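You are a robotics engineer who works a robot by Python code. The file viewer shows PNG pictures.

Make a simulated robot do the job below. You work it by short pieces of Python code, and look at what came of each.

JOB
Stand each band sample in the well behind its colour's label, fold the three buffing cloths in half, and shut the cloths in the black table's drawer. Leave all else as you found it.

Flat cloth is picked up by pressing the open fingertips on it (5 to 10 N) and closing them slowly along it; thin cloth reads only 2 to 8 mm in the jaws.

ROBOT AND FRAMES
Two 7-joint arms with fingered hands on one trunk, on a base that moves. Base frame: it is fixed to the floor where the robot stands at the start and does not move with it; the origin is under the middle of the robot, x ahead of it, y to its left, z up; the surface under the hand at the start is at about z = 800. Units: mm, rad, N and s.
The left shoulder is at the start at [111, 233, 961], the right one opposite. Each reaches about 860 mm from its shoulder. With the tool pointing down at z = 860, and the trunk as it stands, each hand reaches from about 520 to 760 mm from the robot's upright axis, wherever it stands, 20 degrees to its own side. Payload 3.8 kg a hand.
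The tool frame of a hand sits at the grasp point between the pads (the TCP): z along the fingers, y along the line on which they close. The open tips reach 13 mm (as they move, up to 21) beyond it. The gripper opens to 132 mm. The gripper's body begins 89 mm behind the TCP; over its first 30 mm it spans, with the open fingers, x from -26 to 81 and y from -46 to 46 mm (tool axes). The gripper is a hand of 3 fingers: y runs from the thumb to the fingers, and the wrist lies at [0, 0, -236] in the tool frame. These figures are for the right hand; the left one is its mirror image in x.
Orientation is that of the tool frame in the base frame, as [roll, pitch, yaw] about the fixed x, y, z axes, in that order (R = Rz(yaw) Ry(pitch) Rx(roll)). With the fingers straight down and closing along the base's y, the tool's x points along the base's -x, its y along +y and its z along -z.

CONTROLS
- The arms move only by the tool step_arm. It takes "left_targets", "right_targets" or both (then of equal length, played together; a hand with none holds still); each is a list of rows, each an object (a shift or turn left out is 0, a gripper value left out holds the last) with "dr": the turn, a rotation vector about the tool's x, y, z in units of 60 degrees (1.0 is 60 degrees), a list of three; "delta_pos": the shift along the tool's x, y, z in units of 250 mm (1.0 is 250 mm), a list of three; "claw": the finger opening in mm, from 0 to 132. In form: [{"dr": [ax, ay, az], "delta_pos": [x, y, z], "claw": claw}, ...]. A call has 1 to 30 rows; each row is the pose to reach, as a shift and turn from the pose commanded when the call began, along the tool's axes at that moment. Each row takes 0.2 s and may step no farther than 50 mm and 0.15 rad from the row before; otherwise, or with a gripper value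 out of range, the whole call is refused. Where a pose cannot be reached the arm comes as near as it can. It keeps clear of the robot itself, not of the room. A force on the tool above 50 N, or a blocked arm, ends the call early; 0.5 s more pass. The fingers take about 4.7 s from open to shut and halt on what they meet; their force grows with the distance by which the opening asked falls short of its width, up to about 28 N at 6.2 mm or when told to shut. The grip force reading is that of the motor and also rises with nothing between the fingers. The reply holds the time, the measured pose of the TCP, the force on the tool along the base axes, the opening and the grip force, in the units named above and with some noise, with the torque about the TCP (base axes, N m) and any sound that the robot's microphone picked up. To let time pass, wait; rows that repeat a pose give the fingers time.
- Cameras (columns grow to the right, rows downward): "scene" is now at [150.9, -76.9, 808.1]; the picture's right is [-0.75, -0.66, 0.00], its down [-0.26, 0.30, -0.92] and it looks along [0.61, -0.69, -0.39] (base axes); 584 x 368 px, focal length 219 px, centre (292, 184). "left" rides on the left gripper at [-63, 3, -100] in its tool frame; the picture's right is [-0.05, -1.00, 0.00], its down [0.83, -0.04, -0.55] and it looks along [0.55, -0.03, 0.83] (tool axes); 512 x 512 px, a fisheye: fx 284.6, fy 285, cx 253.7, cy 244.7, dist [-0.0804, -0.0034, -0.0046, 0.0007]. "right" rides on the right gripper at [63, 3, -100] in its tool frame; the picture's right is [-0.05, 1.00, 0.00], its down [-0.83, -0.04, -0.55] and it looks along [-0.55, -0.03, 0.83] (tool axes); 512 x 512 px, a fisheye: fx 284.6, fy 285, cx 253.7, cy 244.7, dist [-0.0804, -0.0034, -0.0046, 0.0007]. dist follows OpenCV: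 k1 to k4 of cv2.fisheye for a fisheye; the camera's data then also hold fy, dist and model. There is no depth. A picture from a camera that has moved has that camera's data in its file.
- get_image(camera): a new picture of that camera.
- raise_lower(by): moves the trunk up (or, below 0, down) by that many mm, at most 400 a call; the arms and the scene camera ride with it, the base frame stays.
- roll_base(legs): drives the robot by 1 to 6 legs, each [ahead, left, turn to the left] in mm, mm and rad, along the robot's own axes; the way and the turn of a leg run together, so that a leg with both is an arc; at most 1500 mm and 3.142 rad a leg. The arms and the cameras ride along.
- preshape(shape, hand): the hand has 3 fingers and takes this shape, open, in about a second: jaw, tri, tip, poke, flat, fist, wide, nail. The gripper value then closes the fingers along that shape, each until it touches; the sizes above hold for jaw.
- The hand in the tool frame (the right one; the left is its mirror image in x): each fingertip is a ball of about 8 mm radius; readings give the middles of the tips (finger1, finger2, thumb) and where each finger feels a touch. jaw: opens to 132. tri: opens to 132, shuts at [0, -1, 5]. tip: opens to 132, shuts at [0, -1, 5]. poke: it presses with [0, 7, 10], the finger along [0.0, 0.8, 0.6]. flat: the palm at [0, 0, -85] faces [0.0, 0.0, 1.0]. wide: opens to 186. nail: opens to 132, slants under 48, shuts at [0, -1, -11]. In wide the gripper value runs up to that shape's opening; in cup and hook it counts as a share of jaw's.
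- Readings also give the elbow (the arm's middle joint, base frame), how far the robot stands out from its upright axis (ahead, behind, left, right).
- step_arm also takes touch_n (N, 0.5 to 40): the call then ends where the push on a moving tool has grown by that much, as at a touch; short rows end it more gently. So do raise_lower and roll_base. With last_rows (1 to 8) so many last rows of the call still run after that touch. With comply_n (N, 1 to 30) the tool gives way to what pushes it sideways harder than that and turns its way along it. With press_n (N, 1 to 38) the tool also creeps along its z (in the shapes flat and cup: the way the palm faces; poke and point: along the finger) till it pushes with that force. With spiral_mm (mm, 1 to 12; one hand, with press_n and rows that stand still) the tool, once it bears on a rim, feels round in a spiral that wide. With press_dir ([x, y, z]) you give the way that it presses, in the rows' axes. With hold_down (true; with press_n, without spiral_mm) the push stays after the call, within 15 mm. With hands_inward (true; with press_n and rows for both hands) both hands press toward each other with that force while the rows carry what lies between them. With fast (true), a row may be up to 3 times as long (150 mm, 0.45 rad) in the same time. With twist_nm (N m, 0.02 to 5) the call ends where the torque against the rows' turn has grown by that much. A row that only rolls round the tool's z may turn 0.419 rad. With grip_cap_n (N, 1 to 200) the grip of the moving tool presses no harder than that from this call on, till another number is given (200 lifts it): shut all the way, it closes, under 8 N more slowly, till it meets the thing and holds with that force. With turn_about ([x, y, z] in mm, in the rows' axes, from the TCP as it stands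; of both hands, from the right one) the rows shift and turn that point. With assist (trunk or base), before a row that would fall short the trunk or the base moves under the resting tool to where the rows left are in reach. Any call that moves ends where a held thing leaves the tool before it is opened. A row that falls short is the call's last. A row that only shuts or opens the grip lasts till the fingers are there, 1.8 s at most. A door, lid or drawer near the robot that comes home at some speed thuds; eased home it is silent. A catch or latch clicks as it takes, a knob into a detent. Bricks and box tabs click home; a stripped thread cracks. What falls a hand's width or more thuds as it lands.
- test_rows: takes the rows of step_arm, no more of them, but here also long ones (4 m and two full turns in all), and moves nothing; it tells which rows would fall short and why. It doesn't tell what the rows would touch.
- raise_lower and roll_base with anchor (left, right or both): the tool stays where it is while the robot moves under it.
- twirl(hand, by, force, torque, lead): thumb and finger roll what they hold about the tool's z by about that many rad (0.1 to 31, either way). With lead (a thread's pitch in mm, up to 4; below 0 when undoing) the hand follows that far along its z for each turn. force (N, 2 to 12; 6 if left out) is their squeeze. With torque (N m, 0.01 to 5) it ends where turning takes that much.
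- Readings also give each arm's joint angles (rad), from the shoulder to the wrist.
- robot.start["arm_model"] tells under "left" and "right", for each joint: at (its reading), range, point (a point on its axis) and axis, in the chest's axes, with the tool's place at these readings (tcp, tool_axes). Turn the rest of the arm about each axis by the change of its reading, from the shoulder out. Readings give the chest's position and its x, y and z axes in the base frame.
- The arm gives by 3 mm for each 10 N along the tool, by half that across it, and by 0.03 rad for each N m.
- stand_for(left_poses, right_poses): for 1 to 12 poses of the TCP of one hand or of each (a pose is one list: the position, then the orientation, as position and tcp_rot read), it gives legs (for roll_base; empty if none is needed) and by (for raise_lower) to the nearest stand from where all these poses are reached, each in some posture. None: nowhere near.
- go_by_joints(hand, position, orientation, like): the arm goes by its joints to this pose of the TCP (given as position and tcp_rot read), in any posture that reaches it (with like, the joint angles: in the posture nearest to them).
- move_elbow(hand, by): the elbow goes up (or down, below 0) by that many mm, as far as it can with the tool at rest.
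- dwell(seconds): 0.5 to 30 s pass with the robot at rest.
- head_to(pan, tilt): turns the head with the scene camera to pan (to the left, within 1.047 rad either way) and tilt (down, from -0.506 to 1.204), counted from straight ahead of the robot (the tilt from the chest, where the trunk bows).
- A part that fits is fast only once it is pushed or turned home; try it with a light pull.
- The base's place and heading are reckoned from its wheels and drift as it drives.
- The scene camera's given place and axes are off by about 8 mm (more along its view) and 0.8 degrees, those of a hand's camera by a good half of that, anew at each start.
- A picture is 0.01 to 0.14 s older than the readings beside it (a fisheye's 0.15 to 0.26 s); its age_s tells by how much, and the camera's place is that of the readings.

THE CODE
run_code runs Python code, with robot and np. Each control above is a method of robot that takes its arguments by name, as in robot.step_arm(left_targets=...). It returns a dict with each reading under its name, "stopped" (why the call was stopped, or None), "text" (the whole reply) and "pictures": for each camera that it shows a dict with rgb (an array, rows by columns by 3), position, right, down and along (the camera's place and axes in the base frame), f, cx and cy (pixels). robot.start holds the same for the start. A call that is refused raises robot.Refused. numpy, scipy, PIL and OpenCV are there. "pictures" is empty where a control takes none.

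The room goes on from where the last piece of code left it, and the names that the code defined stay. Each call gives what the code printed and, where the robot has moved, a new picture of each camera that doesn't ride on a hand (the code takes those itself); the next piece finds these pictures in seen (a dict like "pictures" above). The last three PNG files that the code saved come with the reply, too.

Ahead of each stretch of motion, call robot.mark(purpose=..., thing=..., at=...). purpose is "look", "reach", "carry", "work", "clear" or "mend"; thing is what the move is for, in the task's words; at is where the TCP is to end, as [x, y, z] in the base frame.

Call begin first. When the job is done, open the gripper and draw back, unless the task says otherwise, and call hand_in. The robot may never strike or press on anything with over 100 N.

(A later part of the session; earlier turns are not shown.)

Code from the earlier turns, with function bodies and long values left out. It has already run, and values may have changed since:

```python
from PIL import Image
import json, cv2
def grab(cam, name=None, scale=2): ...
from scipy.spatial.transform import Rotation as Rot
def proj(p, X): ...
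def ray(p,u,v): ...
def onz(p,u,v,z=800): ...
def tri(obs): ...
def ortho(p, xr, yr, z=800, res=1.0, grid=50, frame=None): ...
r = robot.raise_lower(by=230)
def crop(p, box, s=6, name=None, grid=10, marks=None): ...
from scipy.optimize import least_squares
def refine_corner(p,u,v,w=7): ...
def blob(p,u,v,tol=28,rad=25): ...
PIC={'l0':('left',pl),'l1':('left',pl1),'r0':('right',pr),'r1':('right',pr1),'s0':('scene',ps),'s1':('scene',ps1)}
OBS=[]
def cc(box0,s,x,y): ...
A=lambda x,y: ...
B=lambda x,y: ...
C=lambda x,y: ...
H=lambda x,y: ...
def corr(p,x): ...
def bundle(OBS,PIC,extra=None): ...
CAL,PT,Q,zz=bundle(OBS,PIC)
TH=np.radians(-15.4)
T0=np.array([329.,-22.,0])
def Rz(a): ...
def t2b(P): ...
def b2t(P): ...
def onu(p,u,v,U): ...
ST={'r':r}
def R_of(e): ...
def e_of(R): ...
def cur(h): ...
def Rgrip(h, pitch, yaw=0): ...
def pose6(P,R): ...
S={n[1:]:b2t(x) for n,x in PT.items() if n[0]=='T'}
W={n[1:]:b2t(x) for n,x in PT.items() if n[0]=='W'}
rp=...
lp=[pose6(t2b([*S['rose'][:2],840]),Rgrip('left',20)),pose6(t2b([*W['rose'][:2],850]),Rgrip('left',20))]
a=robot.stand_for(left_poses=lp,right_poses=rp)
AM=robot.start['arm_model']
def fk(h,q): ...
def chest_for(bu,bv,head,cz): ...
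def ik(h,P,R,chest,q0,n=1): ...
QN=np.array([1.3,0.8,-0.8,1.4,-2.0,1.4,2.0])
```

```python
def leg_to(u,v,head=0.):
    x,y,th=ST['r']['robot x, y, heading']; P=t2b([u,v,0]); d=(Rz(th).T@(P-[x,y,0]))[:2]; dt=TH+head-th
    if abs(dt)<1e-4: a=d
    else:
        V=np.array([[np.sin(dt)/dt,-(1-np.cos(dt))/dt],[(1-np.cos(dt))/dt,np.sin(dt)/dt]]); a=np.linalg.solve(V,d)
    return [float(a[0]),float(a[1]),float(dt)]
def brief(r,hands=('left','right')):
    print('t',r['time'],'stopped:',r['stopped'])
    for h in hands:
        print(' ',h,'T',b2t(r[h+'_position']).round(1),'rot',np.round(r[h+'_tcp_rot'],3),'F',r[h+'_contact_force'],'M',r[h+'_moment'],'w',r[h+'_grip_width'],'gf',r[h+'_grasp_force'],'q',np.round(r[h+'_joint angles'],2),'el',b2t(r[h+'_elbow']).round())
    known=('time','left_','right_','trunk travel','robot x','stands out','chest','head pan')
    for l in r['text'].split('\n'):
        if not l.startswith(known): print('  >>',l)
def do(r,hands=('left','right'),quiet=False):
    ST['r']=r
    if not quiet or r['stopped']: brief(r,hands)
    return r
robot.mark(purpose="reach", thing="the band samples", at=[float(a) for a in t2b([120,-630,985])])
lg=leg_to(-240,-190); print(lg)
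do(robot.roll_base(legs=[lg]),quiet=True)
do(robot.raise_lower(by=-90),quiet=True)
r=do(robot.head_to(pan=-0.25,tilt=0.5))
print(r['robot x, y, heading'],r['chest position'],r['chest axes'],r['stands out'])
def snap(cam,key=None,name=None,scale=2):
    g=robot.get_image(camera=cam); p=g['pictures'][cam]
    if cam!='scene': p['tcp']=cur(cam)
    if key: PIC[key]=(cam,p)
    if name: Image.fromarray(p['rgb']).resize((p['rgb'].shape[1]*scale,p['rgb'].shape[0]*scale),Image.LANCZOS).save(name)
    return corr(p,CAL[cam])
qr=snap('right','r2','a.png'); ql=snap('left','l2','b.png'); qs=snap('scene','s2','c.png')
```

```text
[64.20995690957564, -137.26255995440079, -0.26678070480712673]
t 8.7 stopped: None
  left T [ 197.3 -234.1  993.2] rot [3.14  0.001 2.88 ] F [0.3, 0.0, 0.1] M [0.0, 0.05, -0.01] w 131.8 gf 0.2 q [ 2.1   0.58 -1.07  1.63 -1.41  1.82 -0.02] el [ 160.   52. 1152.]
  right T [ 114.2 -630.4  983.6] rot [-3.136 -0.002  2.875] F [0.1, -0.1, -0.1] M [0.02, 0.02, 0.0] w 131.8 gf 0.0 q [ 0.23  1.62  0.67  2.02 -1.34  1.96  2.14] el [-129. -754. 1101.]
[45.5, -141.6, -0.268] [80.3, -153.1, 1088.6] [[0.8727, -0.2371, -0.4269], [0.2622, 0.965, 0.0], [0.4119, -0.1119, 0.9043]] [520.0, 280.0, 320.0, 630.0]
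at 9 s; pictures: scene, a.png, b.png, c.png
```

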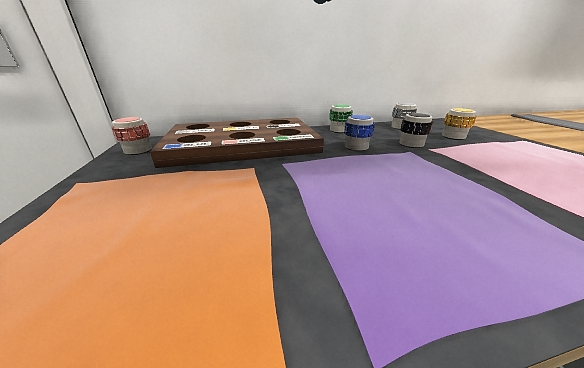

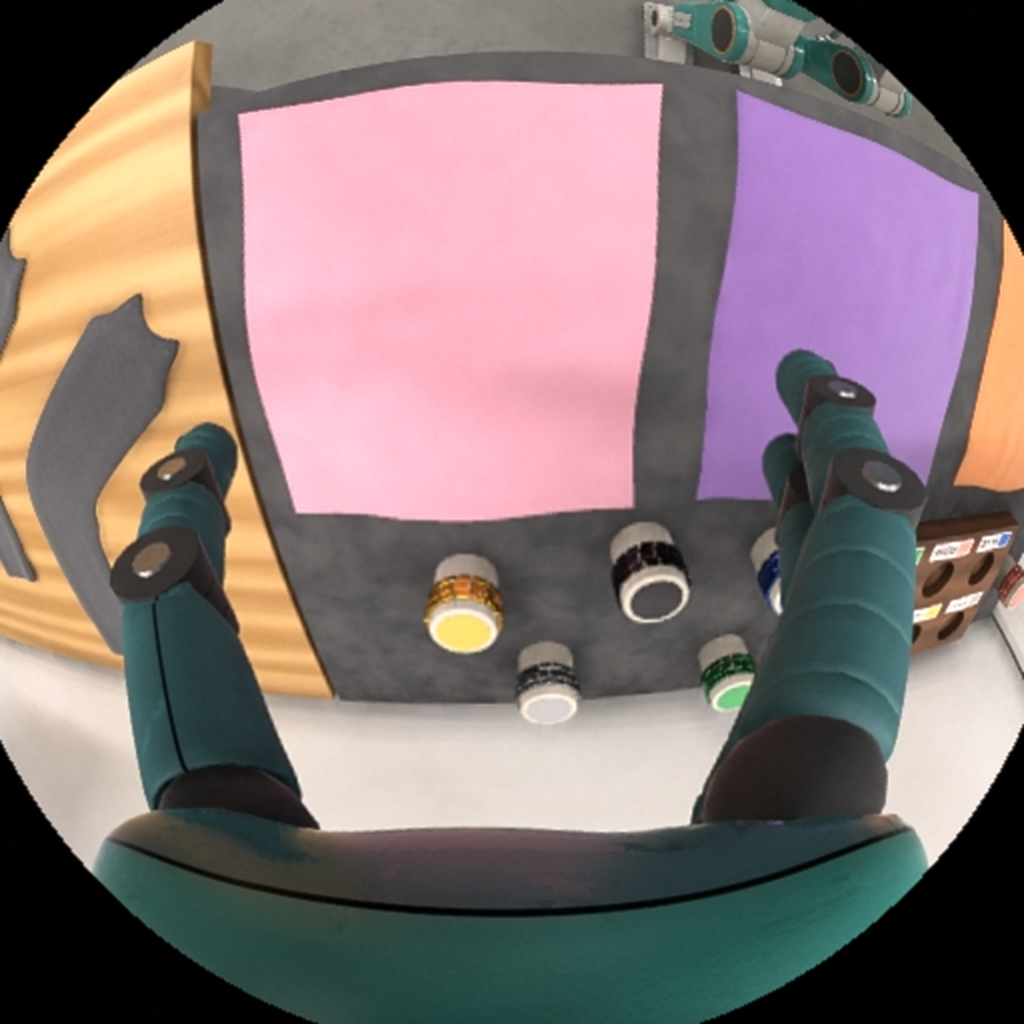

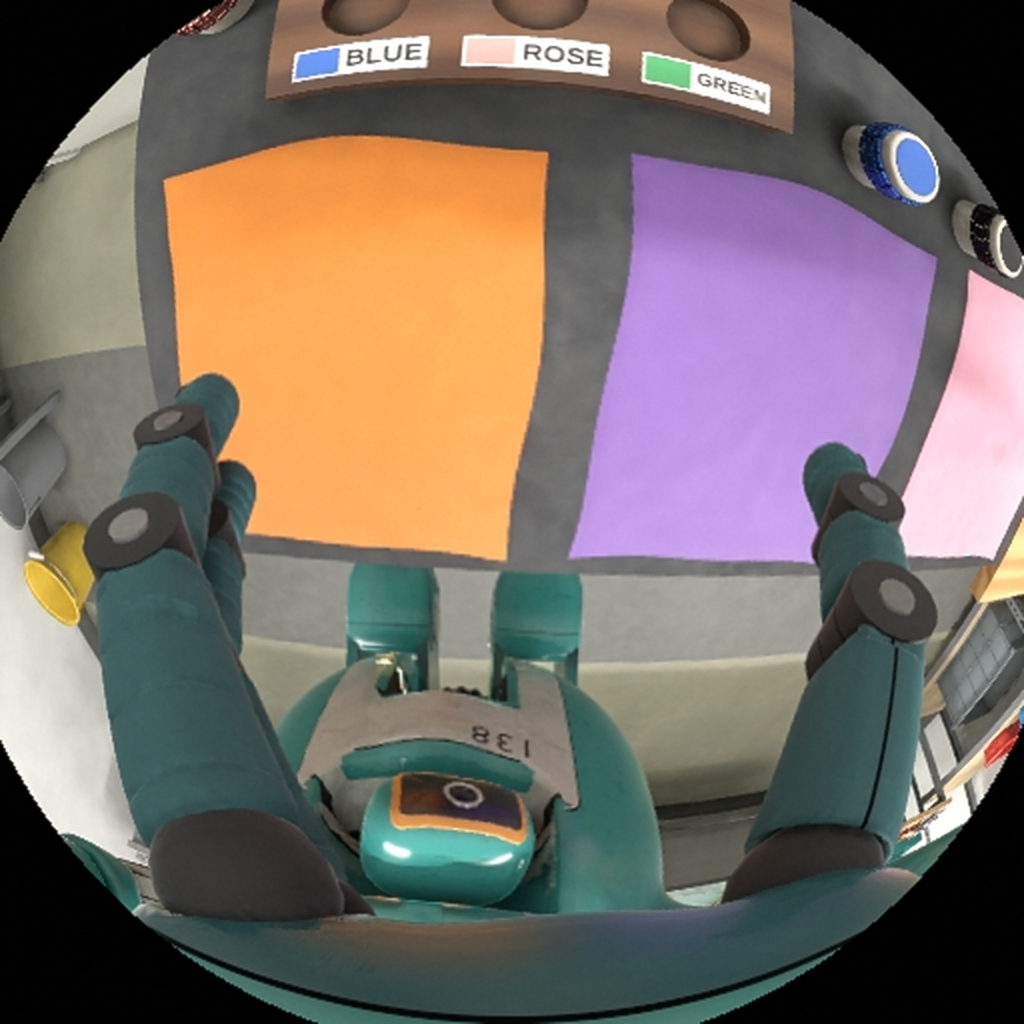

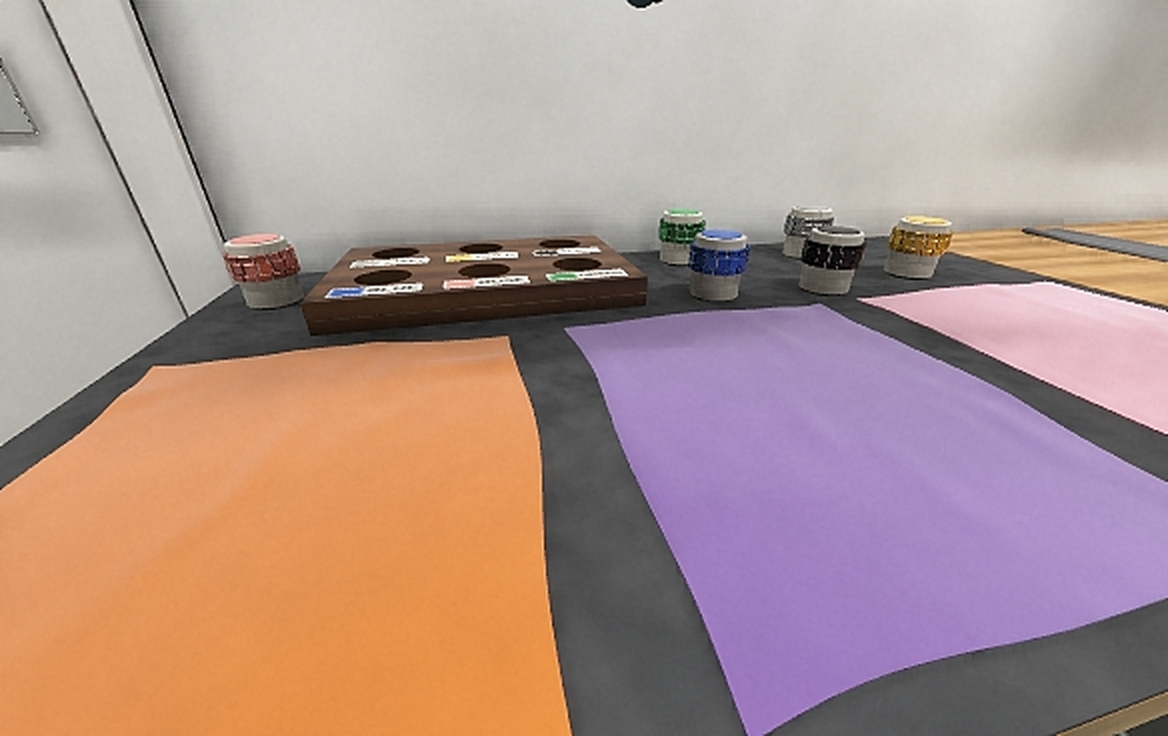

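```python
def to_table(p,stand):
    # camera data expressed in the table frame
    t0=np.array([stand[0],stand[1],0]); Rm=Rz(stand[2]); q=dict(p)
    q['position']=(p['position']-t0)@Rm
    for k in ('right','down','along'): q[k]=p[k]@Rm
    return q
def sample_img(p,P):
    uv=proj(p,P).astype(np.float32)
    return cv2.remap(p['rgb'].astype(np.float32),uv[...,0],uv[...,1],cv2.INTER_CUBIC,borderValue=(0,0,0))
def fit_circle(p,X,rad,search=4,fixr=False,sign=None,it=3):
    X=np.array(X,float); an=np.linspace(0,2*np.pi,72,endpoint=False); r0=rad
    for k in range(it):
        rs=np.arange(r0-search,r0+search+.01,0.2)
        P=X+np.stack([np.outer(np.cos(an),rs),np.outer(np.sin(an),rs),np.zeros((len(an),len(rs)))],-1)
        I=sample_img(p,P); I=cv2.GaussianBlur(I,(0,0),sigmaX=2,sigmaY=0.5)
        D=np.gradient(I,axis=1)
        g=np.linalg.norm(D,axis=2) if sign is None else np.maximum(sign*D.sum(2),0)
        j=g.argmax(1); w=g.max(1); ok=(j>0)&(j<len(rs)-1)&(w>0.25*np.median(w))
        pts=np.stack([X[0]+rs[j]*np.cos(an),X[1]+rs[j]*np.sin(an)],1)[ok]
        s=least_squares(lambda c:np.hypot(*(pts-c[:2]).T)-(rad if fixr else c[2]),[X[0],X[1],r0],loss='cauchy',f_scale=0.4)
        X[:2]=s.x[:2]; r0=rad if fixr else s.x[2]; search=max(2,search*0.6)
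    return X,r0,float(np.mean(np.abs(s.fun)<0.6)*ok.mean())
STANDS=[np.array([T0[0],T0[1],TH]),np.array([T0[0],T0[1],TH])]
PST={k:(0 if k[1] in '01' else 1) for k in PIC}
PTT={n:b2t(x) for n,x in PT.items()}
def camT(k): return to_table(corr(PIC[k][1],CAL[PIC[k][0]]),STANDS[PST[k]])
raw2={'r2':{'pFR':(238,115),'pFL':(663,85),'pBL':(634,508),'pBR':(296,512),'uFR':(736,91),'uFL':(980,194),'uBR':(696,499),'oBR':(953,485)},
 'l2':{'oBL':(163,181),'oBR':(548,152),'oFR':(506,560),'uBL':(632,153),'uBR':(936,258),'uFL':(569,557),'pBL':(970,270)},
 's2':{'oBL':(153,366),'oBR':(510,336),'uBL':(564,328),'uBR':(820,304),'pBL':(857,298)}}
for k,d in raw2.items():
    for n,(u,v) in d.items():
        c=refine_corner(PIC[k][1],u/2-.5,v/2-.5); OBS.append((k,n,c[0],c[1]))
for k,n,q in [('r2','Tgold',(464,630)),('r2','Tblack',(656,599)),('r2','Tsilver',(549,709)),('l2','Tblue',(915,168)),('l2','Wgreen',(708,27)),('r2','Wrose',(938,578)),('r2','Wblue',(982,568)),
  ('s2','Trose',(255,239)),('s2','Tblue',(719,234)),('s2','Tgreen',(683,211)),('s2','Tblack',(837,230)),('s2','Tgold',(926,218)),('s2','Wblue',(383,276)),('s2','Wrose',(483,270)),('s2','Wgreen',(575,263)),('s2','Wsilver',(395,252)),('s2','Wgold',(480,247)),('s2','Wblack',(559,243))]:
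    OBS.append((k,n,*H(*q)))
from scipy.sparse import lil_matrix
ZT=[800.,823.,852.6]; DPIC={}
def bundle2(zprior=(802,5),verbose=True):
    global CAL,PTT,STANDS,ZT,DPIC,T0,TH
    names=sorted({o[1] for o in OBS}); cams=['left','right','scene']; pk=sorted({o[0] for o in OBS}); ns=len(STANDS)
    x0=np.concatenate([np.ravel([CAL[c] for c in cams]),np.ravel([DPIC.get(k,np.zeros(6)) for k in pk]),ZT,np.ravel(STANDS[1:]),np.ravel([PTT[n] for n in names])])
    i1=18+6*len(pk); i2=i1+3; i3=i2+3*(ns-1)
    ob={k:(np.array([names.index(o[1]) for o in OBS if o[0]==k]),np.array([o[2:4] for o in OBS if o[0]==k]),np.array([2. if o[1][0]=='h' else .5 for o in OBS if o[0]==k])) for k in pk}
    grp=np.array([0 if n[0] in 'oup' else 1 if n[0]=='W' else 2 if n[0]=='T' else -1 for n in names])
    def un(x): return x[:18].reshape(3,6),x[18:i1].reshape(-1,6),x[i1:i2],[STANDS[0]]+list(x[i2:i3].reshape(-1,3)),x[i3:].reshape(-1,3)
    def f(x):
        c,e,zz,st,X=un(x); r=[]
        for i,k in enumerate(pk):
            q=to_table(corr(PIC[k][1],c[cams.index(PIC[k][0])]+e[i]),st[PST[k]]); ii,uv,sg=ob[k]
            r.append(((proj(q,X[ii])-uv)/sg[:,None]).ravel())
        r+=[(c[:2,:3]/3).ravel(),(c[:2,3:]/0.006).ravel(),c[2,:3]/[6,6,15],c[2,3:]/0.01,(e[:,:3]/1.2).ravel(),(e[:,3:]/0.003).ravel()]
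        m=grp>=0; r.append((X[m,2]-zz[grp[m]])/np.array([.5,.2,.3])[grp[m]]); r.append([(zz[0]-zprior[0])/zprior[1]])
        for j in range(1,ns): r.append((st[j]-st[j-1])/[15,15,0.03])
        return np.concatenate(r)
    s=least_squares(f,x0,loss='soft_l1',x_scale='jac',max_nfev=40); c,e,zz,st,X=un(s.x)
    CAL=dict(zip(cams,c)); PTT.update(zip(names,X)); STANDS=st; ZT=list(zz); DPIC=dict(zip(pk,e))
    T0=np.array([st[-1][0],st[-1][1],0]); TH=st[-1][2]
    if verbose:
        for k,n,u,v in OBS:
            d=proj(to_table(corr(PIC[k][1],CAL[PIC[k][0]]+DPIC[k]),STANDS[PST[k]]),PTT[n])-(u,v)
            if np.hypot(*d)>1.2: print('res',k,n,d)
        print('cam',c); print('z',zz); print('stands',np.array(st))
bundle2()
def camB(k): return to_table(corr(PIC[k][1],CAL[PIC[k][0]]+DPIC.get(k,0)),STANDS[PST[k]])
for n in PTT:
    if n[0] in 'TW': print(n,PTT[n].round(1))
for k,n in [('r2','Tgold'),('r2','Tblack'),('r2','Tsilver'),('l2','Tblue'),('r1','Tblue'),('r1','Tgreen')]: print(k,n,fit_circle(camB(k),PTT[n],15,3),fit_circle(camB(k),PTT[n],20,2.5,sign=-1))
for k,n in [('r1','Wgreen'),('r1','Wrose'),('r1','Wblue'),('r1','Wblack'),('l1','Wblue'),('r0','Wgreen')]: print(k,n,fit_circle(camB(k),PTT[n],22,3,sign=1))
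crop(PIC['s2'][1],(320,90,490,160),8,'a.png')
```

```text
res l1 uFR [-2.012 -0.169]
cam [[-3.874 -1.672  3.115 -0.011 -0.01   0.004]
 [ 0.995  2.961 -3.146 -0.012  0.013  0.002]
 [ 5.699 -1.446 21.966 -0.006  0.002  0.001]]
z [799.471 822.817 851.806]
stands [[329.    -22.     -0.269]
 [328.084 -19.307  -0.271]]
Tblack [ 303.2 -544.5  851.7]
Tblue [ 312.8 -434.9  851.9]
Tgold [ 323.  -664.3  851.8]
Tgreen [ 429.1 -455.1  851.7]
Trose [390.1 -58.5 851.9]
Tsilver [ 417.8 -609.9  851.7]
Wblack [ 439.8 -319.9  822.8]
Wblue [ 356.6 -154.2  822.8]
Wgold [ 440.1 -237.   822.8]
Wgreen [ 356.1 -319.3  822.8]
Wrose [ 355.9 -236.5  822.8]
Wsilver [ 440.2 -154.4  822.8]
r2 Tgold (array([ 324.979, -664.917,  851.831]), np.float64(17.157589872945202), 0.8888888888888888) (array([ 324.469, -665.082,  851.831]), np.float64(21.462706744827706), 0.9861111111111112)
r2 Tblack (array([ 304.64 , -544.161,  851.734]), np.float64(17.0327593840214), 0.9722222222222222) (array([ 303.721, -544.484,  851.734]), np.float64(21.167743720200132), 0.8472222222222222)
r2 Tsilver (array([ 420.096, -609.974,  851.729]), np.float64(17.08231910274773), 0.7638888888888888) (array([ 419.378, -609.621,  851.729]), np.float64(21.739837778628964), 0.7777777777777778)
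l2 Tblue (array([ 313.792, -436.742,  851.944]), np.float64(17.229196109494666), 1.0) (array([ 313.388, -436.123,  851.944]), np.float64(20.748276481459143), 0.9583333333333334)
r1 Tblue (array([ 314.062, -436.091,  851.944]), np.float64(16.892410647996815), 0.8333333333333334) (array([ 313.391, -436.01 ,  851.944]), np.float64(21.326439040922704), 0.8333333333333334)
r1 Tgreen (array([ 430.522, -455.989,  851.746]), np.float64(16.763835226257154), 0.8055555555555556) (array([ 429.625, -455.828,  851.746]), np.float64(21.601938679989644), 0.6666666666666667)
r1 Wgreen (array([ 357.283, -319.04 ,  822.78 ]), np.float64(22.279111129900816), 0.8194444444444445)
r1 Wrose (array([ 357.305, -235.835,  822.809]), np.float64(22.264618274968377), 0.7222222222222221)
r1 Wblue (array([ 357.289, -152.976,  822.838]), np.float64(22.134143600849175), 0.638888888888889)
r1 Wblack (array([ 440.661, -319.412,  822.819]), np.float64(22.212512689465857), 0.5972222222222222)
l1 Wblue (array([ 357.327, -155.479,  822.838]), np.float64(22.238077570331683), 0.9444444444444444)
r0 Wgreen (array([ 357.068, -319.068,  822.78 ]), np.float64(22.096726379444565), 0.8888888888888888)
at 9 s; pictures: a.png
```

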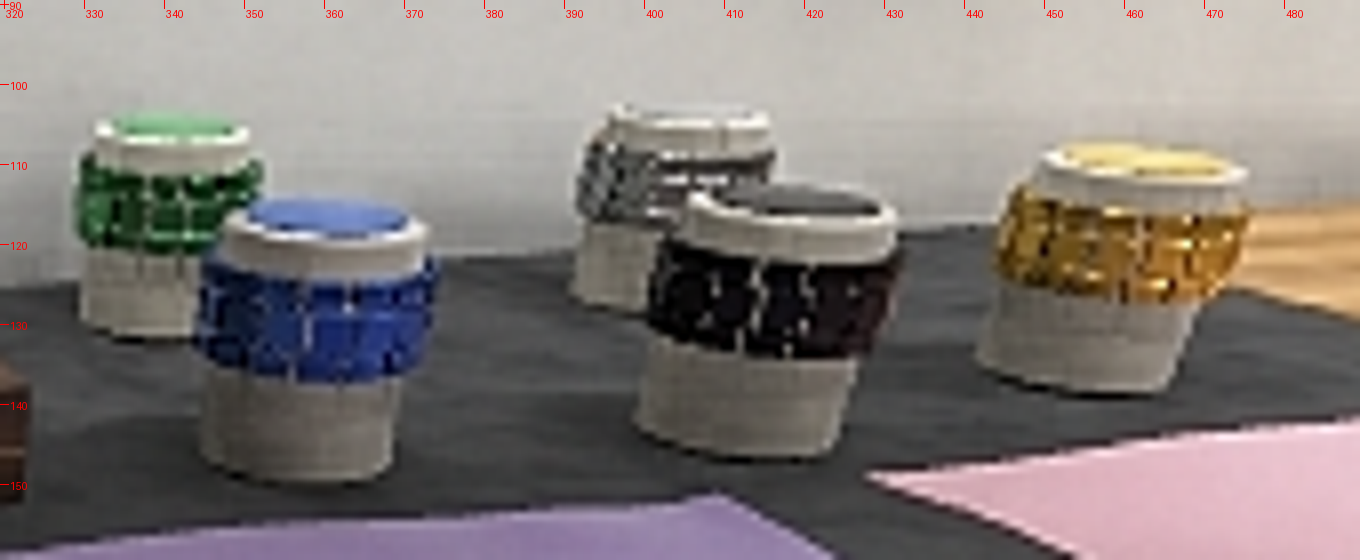

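```python
from scipy.interpolate import CubicSpline, PchipInterpolator
from scipy.spatial.transform import Slerp
def curT(h):
    P,R=cur(h); return b2t(P),Rz(TH).T@R
def Rg(h,pitch,yaw=0): return Rz(TH).T@Rgrip(h,pitch,yaw)
def path(h,wps,start=None,m=400):
    # wps: list of (P,R) in the table frame; dense smooth curve through them
    P0,R0=start or curT(h); Ps=[P0]+[np.array(w[0],float) for w in wps]; Rs=[R0]
    for w in wps: Rs.append(w[1] if w[1] is not None else Rs[-1])
    d=[max(np.linalg.norm(Ps[i+1]-Ps[i]),150*Rot.from_matrix(Rs[i].T@Rs[i+1]).magnitude(),1e-3) for i in range(len(wps))]
    s=np.concatenate([[0],np.cumsum(d)]); ss=np.linspace(0,s[-1],m)
    Pd=PchipInterpolator(s,np.array(Ps))(ss); Rd=Slerp(s,Rot.from_matrix(np.array(Rs)))(ss)
    return Pd,Rd
def timed(Pd,Rd,vmax=42,wmax=0.125,n=None):
    c=np.maximum(np.linalg.norm(np.diff(Pd,axis=0),axis=1)/vmax,(Rd[:-1].inv()*Rd[1:]).magnitude()/wmax)+1e-9
    c=np.concatenate([[0],np.cumsum(c)]); L=c[-1]
    nn=max(int(np.ceil(L+2)),2) if L>1 else max(2,int(np.ceil(L*3)))
    n=max(n or 0,nn)
    k=np.arange(n)+0.5; w=np.minimum(1,np.minimum(k,n-k)/2.0); cs=np.cumsum(w)/w.sum()*L
    idx=np.interp(cs,c,np.arange(len(c))); 
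    P=np.stack([np.interp(idx,np.arange(len(c)),Pd[:,i]) for i in range(3)],1)
    R=Slerp(np.arange(len(c)),Rd)(np.clip(idx,0,len(c)-1)).as_matrix()
    return P,R
def rows_of(h,P,R,claw=None,start=None):
    P0,R0=start or curT(h); out=[]
    for i in range(len(P)):
        d={'delta_pos':[float(a) for a in R0.T@(P[i]-P0)/250],'dr':[float(a) for a in Rot.from_matrix(R0.T@R[i]).as_rotvec()/(np.pi/3)]}
        c=claw[i] if isinstance(claw,(list,np.ndarray)) else claw
        if c is not None: d['claw']=float(c)
        out.append(d)
    return out
def plan(L=None,R=None,cl=None,cr=None,vmax=42,wmax=0.125,n=None):
    pp={h:path(h,w) for h,w in (('left',L),('right',R)) if w}
    n=max(len(timed(*pp[h],vmax,wmax,n)[0]) for h in pp)
    return {h+'_targets':rows_of(h,*timed(*pp[h],vmax,wmax,n),cl if h=='left' else cr) for h in pp}
def go(L=None,R=None,cl=None,cr=None,vmax=42,wmax=0.125,n=None,quiet=False,**kw):
    a=plan(L,R,cl,cr,vmax,wmax,n)
    return do(robot.step_arm(**a,**kw),hands=[k.split('_')[0] for k in a],quiet=quiet)
def mark(purpose,thing,P): robot.mark(purpose=purpose,thing=thing,at=[float(a) for a in t2b(P)])
TIPZ=11.
def tcp_for(X,z,R): return np.array([X[0],X[1],z])-TIPZ*R[:,2]
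RL=Rg('left',18,-45); RR=Rg('right',18,-5)
a=plan(L=[(tcp_for(PTT['Trose'],890,RL),RL)],R=[(tcp_for(PTT['Tgold'],890,RR),RR)],cl=72,cr=72)
print(len(a['left_targets'])); print(robot.test_rows(**a)['text'])
Rw=Rg('right',20,12)
print(robot.test_rows(**plan(R=[(tcp_for(PTT['Tgold'],890,RR),RR),(tcp_for(PTT['Wsilver'],890,Rw),Rw),(tcp_for(PTT['Wsilver'],840,Rw),Rw)]))['text'])
```

```text
21
every row is in reach
left fingertips at the last pose, as now bent (base frame): [[617.0, -204.0, 892.0], [628.0, -224.0, 899.0], [752.0, -141.0, 897.0]]
right fingertips at the last pose, as now bent (base frame): [[475.0, -672.0, 891.0], [496.0, -680.0, 899.0], [433.0, -815.0, 896.0]]
right hand would fall short: row 12, 13, 14, 15, 16, 17, 18, 19, 20, 21, 22 (row 12: joint 1, 2 at its end (1 is at the shoulder); short by 5.0 mm and 0.0 rad; the last pose is in reach with the trunk moved by -50.0 mm; with assist the robot looks for a place from which the rows are in reach)
right fingertips at the last pose, as now bent (base frame): [[702.0, -211.0, 841.0], [724.0, -212.0, 849.0], [704.0, -360.0, 846.0]]
at 9 s; pictures: scene
```

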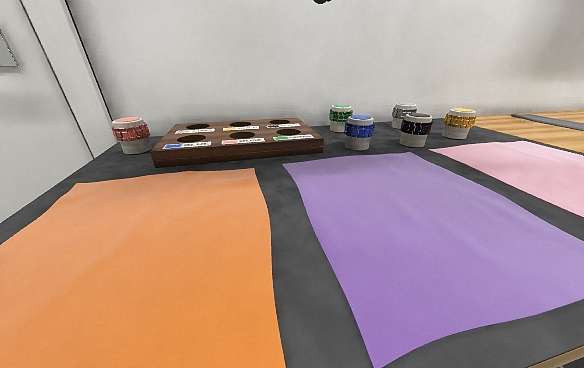

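```python
def chest_now():
    s=ST['r']; Cx=np.array(s['chest axes']).T; U,_,Vt=np.linalg.svd(Cx); return np.array(s['chest position']),U@Vt
def ikT(h,P,R,q0): return ik(h,t2b(P),Rz(TH)@R,chest_now(),np.array(q0,float))
Pg=tcp_for(PTT['Tgold'],915,RR)-[10,0,0]
q1,e,el=ikT('right',Pg,RR,QN); print(q1,e,el)
q0=np.array(ST['r']['right_joint angles']); cp,cR=chest_now()
for s in np.linspace(0,1,11):
    P,R,pts=fk('right',q0+(q1-q0)*s); print(b2t(cR@P+cp).round(),(Rz(TH).T@cR@R)[:,2].round(2),b2t(cR@pts[3]+cp).round())
```

```text
[ 1.108  1.657 -0.514  1.66  -1.6    1.389  2.03 ] 0.008570363892267533 [ -49.908 -736.061 1117.062]
[ 117. -632.  984.] [-0. -0. -1.] [-126. -756. 1101.]
[ 138. -630.  976.] [ 0.03  0.02 -1.  ] [-117. -755. 1100.]
[ 159. -628.  968.] [ 0.05  0.03 -1.  ] [-109. -753. 1099.]
[ 179. -628.  961.] [ 0.08  0.05 -1.  ] [-100. -752. 1099.]
[ 200. -629.  954.] [ 0.11  0.05 -0.99] [ -92. -750. 1100.]
[ 219. -631.  947.] [ 0.14  0.05 -0.99] [ -83. -748. 1101.]
[ 239. -634.  941.] [ 0.18  0.05 -0.98] [ -76. -745. 1103.]
[ 257. -639.  936.] [ 0.21  0.03 -0.98] [ -69. -743. 1106.]
[ 276. -646.  931.] [ 0.24  0.02 -0.97] [ -62. -741. 1109.]
[ 293. -654.  928.] [ 0.27 -0.   -0.96] [ -56. -738. 1113.]
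[ 310. -664.  925.] [ 0.31 -0.03 -0.95] [ -50. -736. 1117.]
at 9 s; pictures: none, as the robot has not moved
```

```python
q1,e,el=ikT('right',Pg,RR,[0.9,1.0,-0.3,1.6,-2.2,1.4,2.0]); print(q1,e,el)
mark("reach","gold band sample",Pg)
r=do(robot.go_by_joints(hand='right',position=[float(a) for a in t2b(Pg)],orientation=[float(a) for a in e_of(Rz(TH)@RR)],like=[float(a) for a in q1]),hands=['right'])
Pl=tcp_for(PTT['Trose'],895,RL)
mark("reach","rose band sample",Pl)
r=go(L=[(Pl,RL)],R=[(tcp_for(PTT['Tgold'],890,RR),RR)],cl=70,cr=70)
print(r['left_fingertips'],r['right_fingertips'])
def shot(cam,key,name=None,scale=2):
    snap(cam,key,name,scale); PST[key]=len(STANDS)-1; return camB(key)
shot('left','l3','a.png'); shot('right','r3','b.png');
```

```text
[ 0.913  1.345 -0.006  1.647 -1.894  1.729  1.969] 0.0026924456559593757 [ -27.577 -723.462 1026.846]
t 10.8 stopped: None
  right T [ 310.1 -663.9  925.2] rot [-3.14   0.316  2.78 ] F [-0.4, 0.1, 0.4] M [-0.01, -0.04, 0.01] w 131.8 gf 0.1 q [ 0.92  1.37 -0.03  1.65 -1.87  1.71  1.98] el [ -28. -726. 1031.]
t 15.4 stopped: None
  left T [387.5 -55.8 904.8] rot [ 3.142 -0.314 -1.056] F [0.1, 0.4, -0.1] M [-0.08, 0.03, -0.03] w 69.8 gf 0.2 q [ 1.82  1.02 -1.14  1.49 -1.58  1.35  1.66] el [ 122.  203. 1102.]
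  right T [ 319.  -664.5  900.5] rot [-3.14   0.316  2.789] F [-0.4, 0.1, 0.2] M [-0.01, -0.06, 0.01] w 69.1 gf 0.0 q [ 0.9   1.33 -0.06  1.62 -1.91  1.66  1.96] el [ -27. -722. 1020.]
  >> left joints allow a turn about the tool's z of: [4.538, -1.222]
  >> right joints allow a turn about the tool's z of: [1.222, -4.887]
[[-12.2, 41.9, 5.5], [12.0, 42.0, 5.1], [0.8, -44.7, 3.7]] [[12.0, 44.0, 4.8], [-11.7, 43.5, 4.9], [0.1, -44.3, 5.0]]
at 15 s; pictures: scene, a.png, b.png
```

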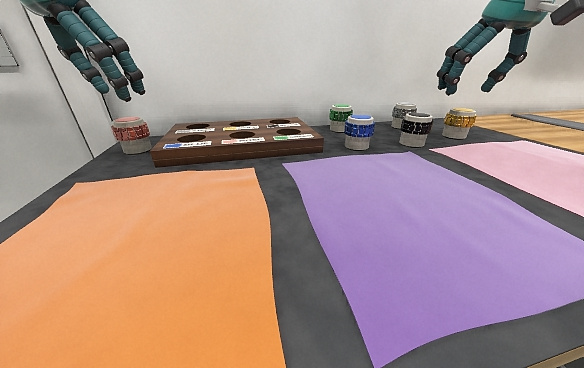

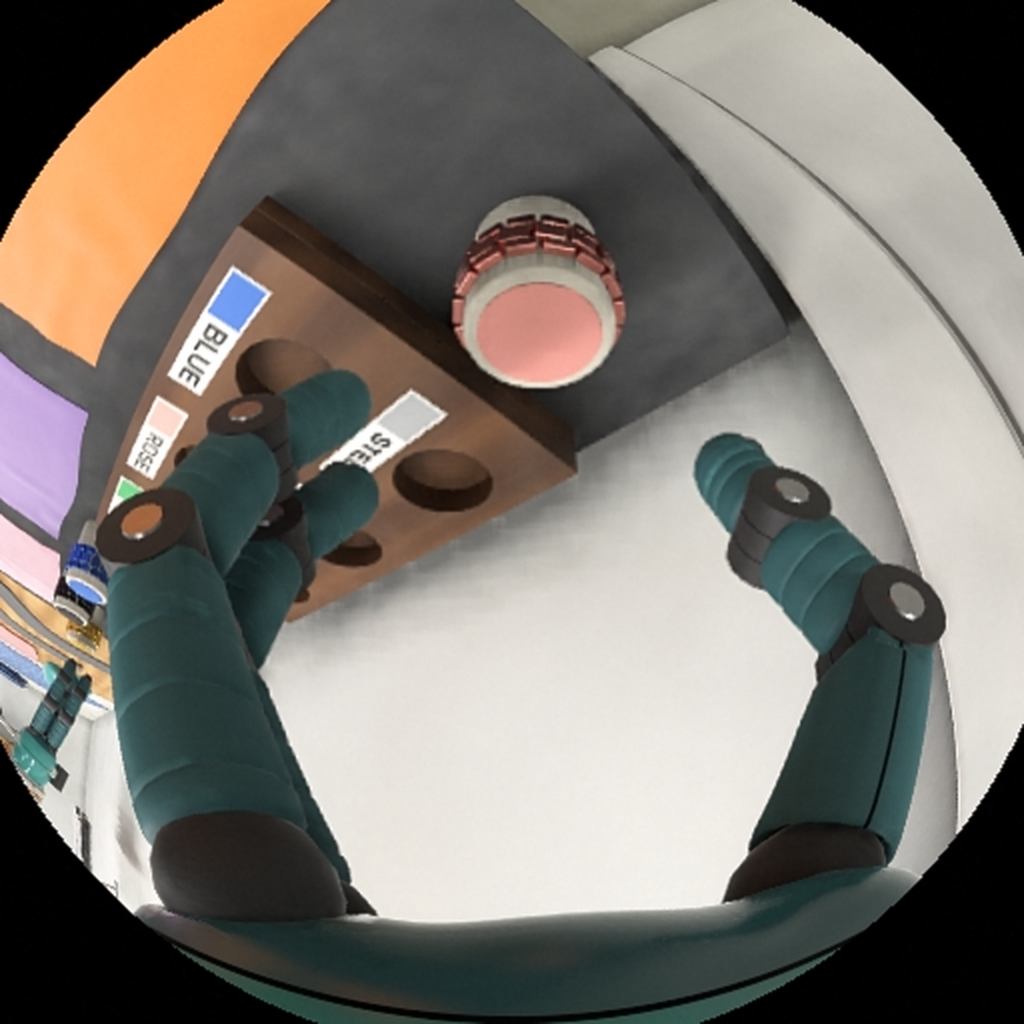

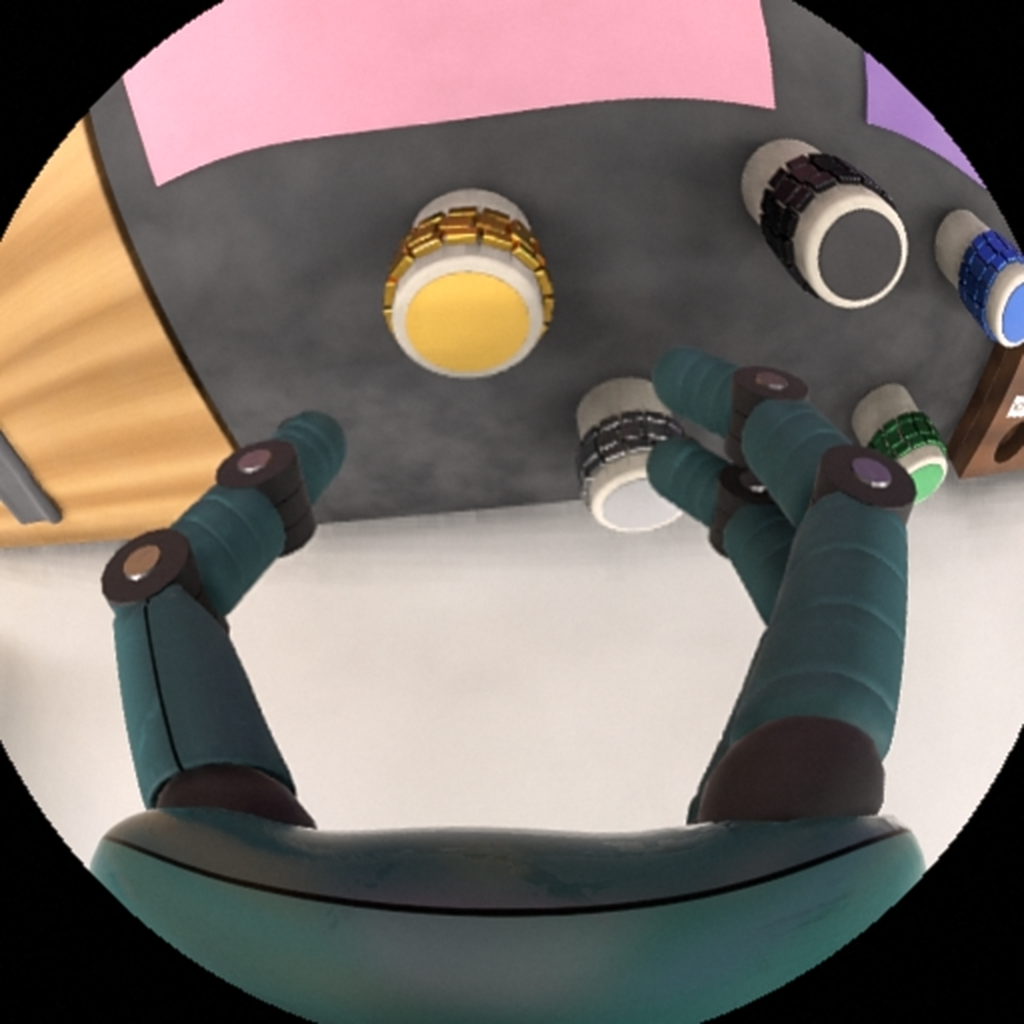

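```python
TIPZ=5.
def add_circ(k,n,rad,search=3,sign=None,minq=0.55,show=True):
    global OBS
    q=camB(k); X,rr,ql=fit_circle(q,PTT[n],rad,search,sign=sign)
    if show: print(k,n,X.round(1),'r',round(rr,2),'q',round(ql,2),'d',(X-PTT[n]).round(1))
    if ql>minq and abs(rr-rad)<1.2:
        OBS=[o for o in OBS if not(o[0]==k and o[1]==n)]; OBS.append((k,n,*proj(q,X)))
    return X
for k,n in [('r2','Tgold'),('r2','Tblack'),('r2','Tsilver'),('l2','Tblue'),('r1','Tblue'),('r1','Tgreen'),('r1','Tgold'),('l3','Trose'),('r3','Tgold'),('r3','Tblack')]: add_circ(k,n,17,3)
for k,n in [('r1','Wgreen'),('r1','Wrose'),('r1','Wblue'),('r1','Wblack'),('r1','Wgold'),('r1','Wsilver'),('l1','Wblue'),('l1','Wrose'),('r0','Wgreen'),('l2','Wgreen'),('l3','Wsilver')]: add_circ(k,n,22.2,3,sign=1)
for k,d in {'r3':{'pBR':(157,186),'pBL':(776,108),'uBR':(868,121)},'l3':{'oBR':(95,367),'uBL':(88,408)}}.items():
    for n,(u,v) in d.items():
        c=refine_corner(PIC[k][1],u/2-.5,v/2-.5); OBS.append((k,n,c[0],c[1]))
bundle2()
def camN(k): return to_table(corr(PIC[k][1],CAL[PIC[k][0]]),STANDS[PST[k]])
for k,n in [('l3','Trose'),('r3','Tgold'),('r3','Tblack')]: print(k,n,PTT[n].round(1),fit_circle(camN(k),PTT[n],17,3),DPIC[k])
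for k,h in (('l3','left'),('r3','right')):
    P,R=curT(h); tips=np.array(ST['r'][h+'_fingertips'])@R.T+P; q=camN(k); mk=[]
    for t in tips:
        d=t-q['position']; d/=np.linalg.norm(d); a=np.cross(d,[0,0,1]); a/=np.linalg.norm(a); b=np.cross(d,a)
        mk+=[proj(q,t+8*(np.cos(x)*a+np.sin(x)*b)) for x in np.linspace(0,6.28,24)]
    crop(PIC[k][1],(110,80,410,290),4,'a.png' if h=='left' else 'b.png',marks=mk)
```

```text
r2 Tgold [ 325.  -665.   851.8] r 17.2 q 0.86 d [ 2.1 -0.6  0. ]
r2 Tblack [ 304.6 -544.2  851.7] r 17.03 q 0.96 d [1.4 0.3 0. ]
r2 Tsilver [ 420.1 -610.   851.7] r 17.08 q 0.78 d [ 2.3 -0.1  0. ]
l2 Tblue [ 313.8 -436.7  851.9] r 17.21 q 0.99 d [ 1.  -1.9  0. ]
r1 Tblue [ 314.  -436.1  851.9] r 16.93 q 0.88 d [ 1.2 -1.2  0. ]
r1 Tgreen [ 430.5 -456.   851.7] r 16.78 q 0.76 d [ 1.4 -0.8  0. ]
r1 Tgold [ 323.9 -665.3  851.8] r 16.96 q 0.82 d [ 0.9 -1.   0. ]
l3 Trose [392.2 -57.9 851.9] r 18.7 q 0.68 d [2.1 0.6 0. ]
r3 Tgold [ 320.3 -669.7  851.8] r 18.85 q 0.69 d [-2.7 -5.4  0. ]
r3 Tblack [ 299.8 -549.3  851.7] r 18.02 q 0.54 d [-3.4 -4.8  0. ]
r1 Wgreen [ 357.3 -319.   822.8] r 22.27 q 0.76 d [1.2 0.2 0. ]
r1 Wrose [ 357.2 -235.8  822.8] r 22.29 q 0.74 d [1.3 0.7 0. ]
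r1 Wblue [ 357.4 -153.   822.8] r 22.17 q 0.64 d [0.8 1.2 0. ]
r1 Wblack [ 440.6 -319.4  822.8] r 22.25 q 0.57 d [0.8 0.5 0. ]
r1 Wgold [ 441.  -236.4  822.8] r 22.18 q 0.69 d [0.9 0.6 0. ]
r1 Wsilver [ 441.5 -153.2  822.8] r 22.04 q 0.58 d [1.3 1.2 0. ]
l1 Wblue [ 357.3 -155.5  822.8] r 22.24 q 0.96 d [ 0.8 -1.3  0. ]
l1 Wrose [ 356.8 -238.2  822.8] r 22.18 q 0.94 d [ 0.9 -1.7  0. ]
r0 Wgreen [ 357.1 -319.   822.8] r 22.11 q 0.93 d [1.  0.2 0. ]
l2 Wgreen [ 356.2 -320.1  822.8] r 22.36 q 0.79 d [ 0.1 -0.8  0. ]
l3 Wsilver [ 440.6 -153.7  822.8] r 22.14 q 1.0 d [0.4 0.7 0. ]
res l1 uFR [-2.012 -0.209]
res l1 Wgreen [1.411 0.274]
cam [[-3.957 -3.06   3.524 -0.013 -0.015  0.007]
 [ 2.791  1.448 -2.414 -0.01   0.013  0.007]
 [ 4.328  0.473 21.683 -0.004  0.006  0.003]]
z [798.342 822.197 850.821]
stands [[329.    -22.     -0.269]
 [329.108 -19.247  -0.272]]
l3 Trose [390.  -59.2 850.9] (array([390.84 , -58.074, 850.899]), np.float64(18.72025494968816), 0.625) [-0.249  0.482 -0.676 -0.001 -0.001 -0.001]
r3 Tgold [ 320.3 -664.8  850.9] (array([ 319.295, -667.839,  850.876]), np.float64(18.872205283570732), 0.6388888888888888) [ 4.215  0.712  1.171 -0.001  0.002  0.001]
r3 Tblack [ 300.8 -544.4  850.8] (array([ 298.847, -547.43 ,  850.77 ]), np.float64(18.304793506693127), 0.5972222222222222) [ 4.215  0.712  1.171 -0.001  0.002  0.001]
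at 15 s; pictures: a.png, b.png
```

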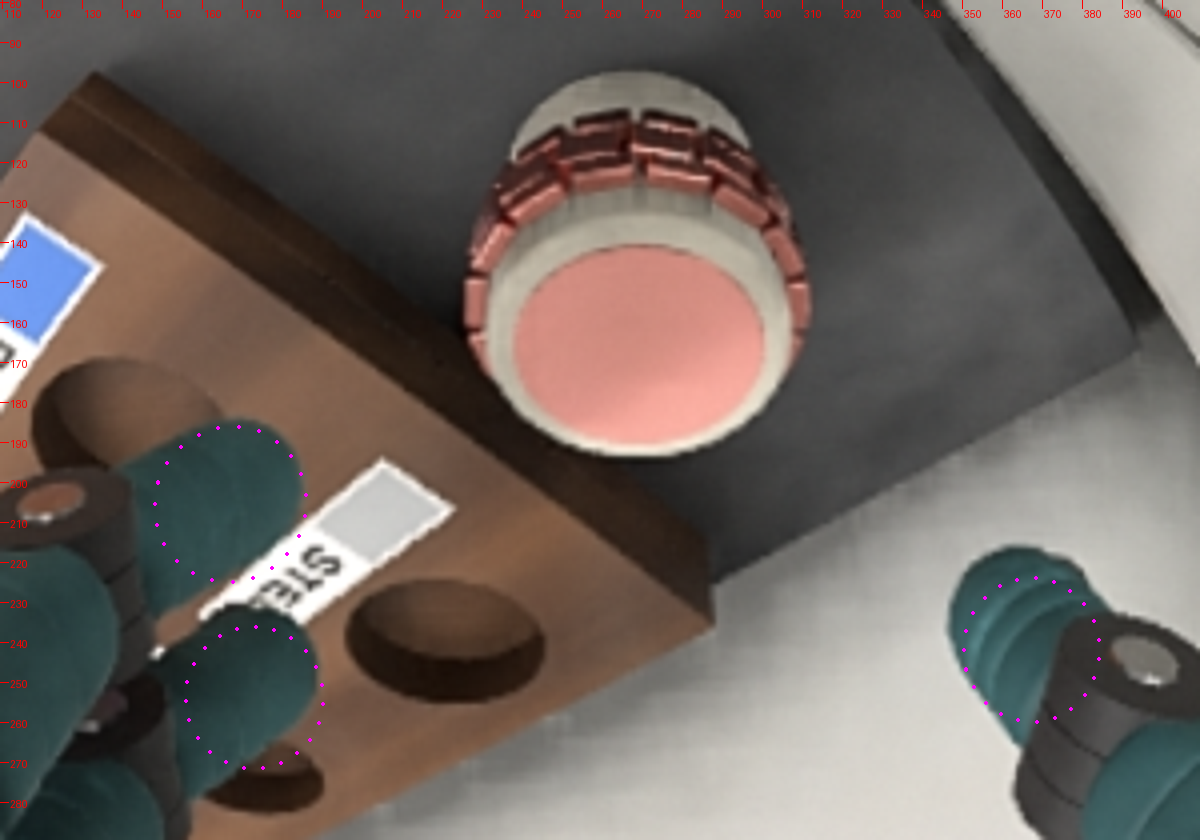

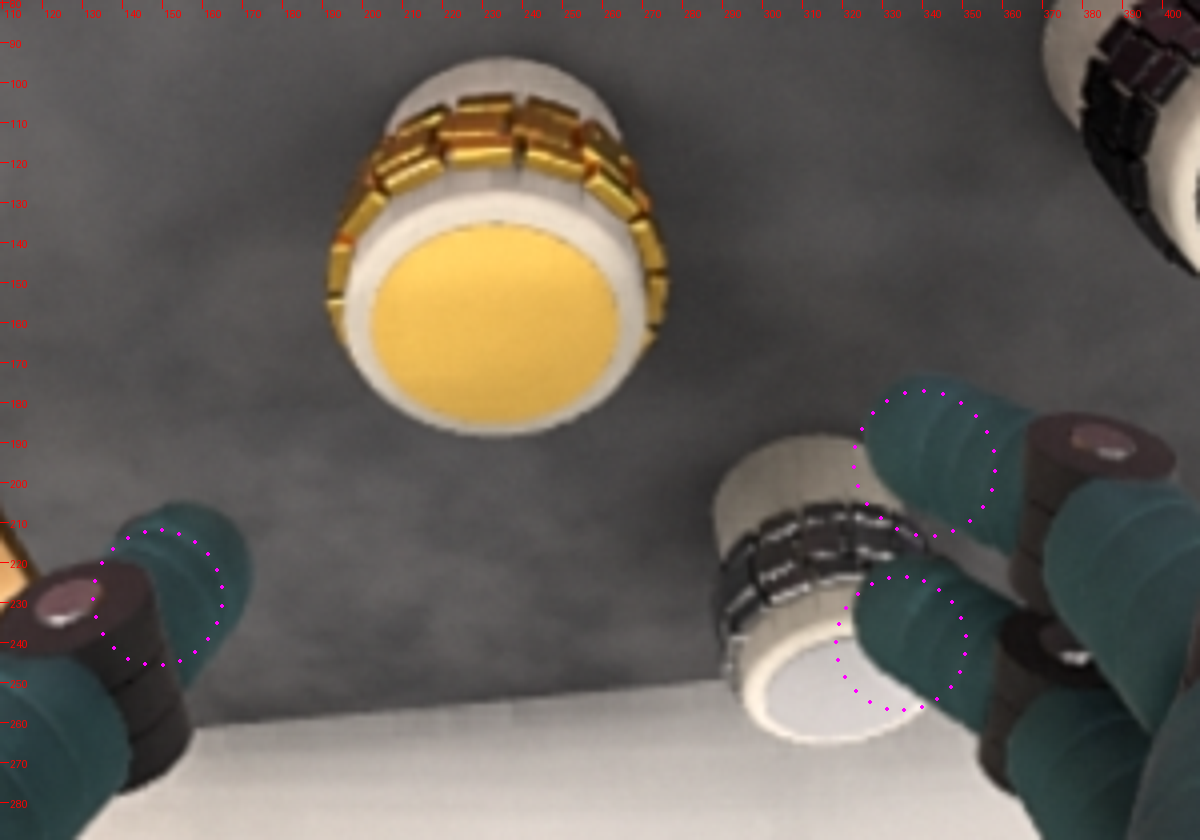

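```python
def disc(q,X,tol=32,rad=17.,search=1.6):
    X=np.array(X,float); g=np.arange(-32,32.01,0.4); A_,B_=np.meshgrid(g,g,indexing='ij')
    I=sample_img(q,X+np.stack([A_,B_,0*A_],-1)); I=cv2.GaussianBlur(I,(0,0),1)
    # ring template: strongest mean radial colour step at the known radius
    gx=np.gradient(I,axis=0); gy=np.gradient(I,axis=1); best=None
    an=np.linspace(0,2*np.pi,48,endpoint=False); c0=len(g)//2
    for i in range(-25,26):
        for j in range(-25,26):
            ii=np.round(c0+i+rad/.4*np.cos(an)).astype(int); jj=np.round(c0+j+rad/.4*np.sin(an)).astype(int)
            d=gx[ii,jj]*np.cos(an)[:,None]+gy[ii,jj]*np.sin(an)[:,None]
            s=np.linalg.norm(np.median(d,0))+0.3*np.linalg.norm(d.mean(0))
            if best is None or s>best[0]: best=(s,i,j)
    X[:2]+=[best[1]*.4,best[2]*.4]
    return fit_circle(q,X,rad,search,it=1)
for k,n in [('l3','Trose'),('r3','Tgold'),('r3','Tblack'),('r3','Tsilver'),('r2','Tgold'),('l2','Tblue')]: print(k,n,PTT[n].round(1),disc(camN(k),PTT[n]))
print(disc(camN('l3'),PTT['Wsilver'],rad=22.2))
```

```text
l3 Trose [390.  -59.2 850.9] (array([389.991, -56.741, 850.899]), np.float64(17.328858442698145), 1.0)
r3 Tgold [ 320.3 -664.8  850.9] (array([ 317.951, -669.23 ,  850.876]), np.float64(17.39743566053808), 1.0)
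r3 Tblack [ 300.8 -544.4  850.8] (array([ 298.533, -548.747,  850.77 ]), np.float64(17.23072889088109), 1.0)
r3 Tsilver [ 414.3 -610.7  850.7] (array([ 412.653, -615.194,  850.747]), np.float64(17.25424934669047), 0.7083333333333334)
r2 Tgold [ 320.3 -664.8  850.9] (array([ 321.242, -664.129,  850.876]), np.float64(17.079273335129937), 0.9305555555555556)
l2 Tblue [ 311.5 -435.5  850.9] (array([ 312.21 , -435.053,  850.891]), np.float64(17.1260477558281), 1.0)
(array([ 438.607, -154.072,  822.208]), np.float64(22.156418860186683), 1.0)
at 15 s; pictures: none, as the robot has not moved
```

```python
X=np.array([390.2,-57.0]); P=tcp_for(X,837,RL)
mark("reach","rose band sample",P)
go(L=[(tcp_for(X,868,RL),RL),(P,RL)],cl=64,vmax=20)
def grip(h,w,n=1,**kw):
    return do(robot.step_arm(**{h+'_targets':[{'claw':w}]*n},**kw),hands=[h])
r=grip('left',0,grip_cap_n=12); print(r['left_fingertips'])
q=shot('left','l4','a.png')
```

```text
t 17.1 stopped: None
  left T [388.6 -56.1 842.4] rot [-3.14  -0.313 -1.058] F [0.2, 0.4, 0.0] M [-0.06, 0.04, -0.04] w 64.1 gf 0.1 q [ 1.72  0.98 -1.17  1.48 -1.66  1.25  1.65] el [ 121.  201. 1072.]
  >> left joints allow a turn about the tool's z of: [4.538, -1.396]
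t 18.7 stopped: None
  left T [388.8 -55.9 842.4] rot [-3.14  -0.313 -1.058] F [0.4, 0.4, 0.0] M [-0.06, 0.04, -0.04] w 41.0 gf 12.2 q [ 1.72  0.98 -1.17  1.48 -1.66  1.25  1.65] el [ 121.  202. 1072.]
  >> left joints allow a turn about the tool's z of: [4.538, -1.396]
[[-11.7, 28.0, 4.6], [12.6, 27.7, 5.1], [0.9, -30.5, 3.0]]
at 19 s; pictures: scene, a.png
```

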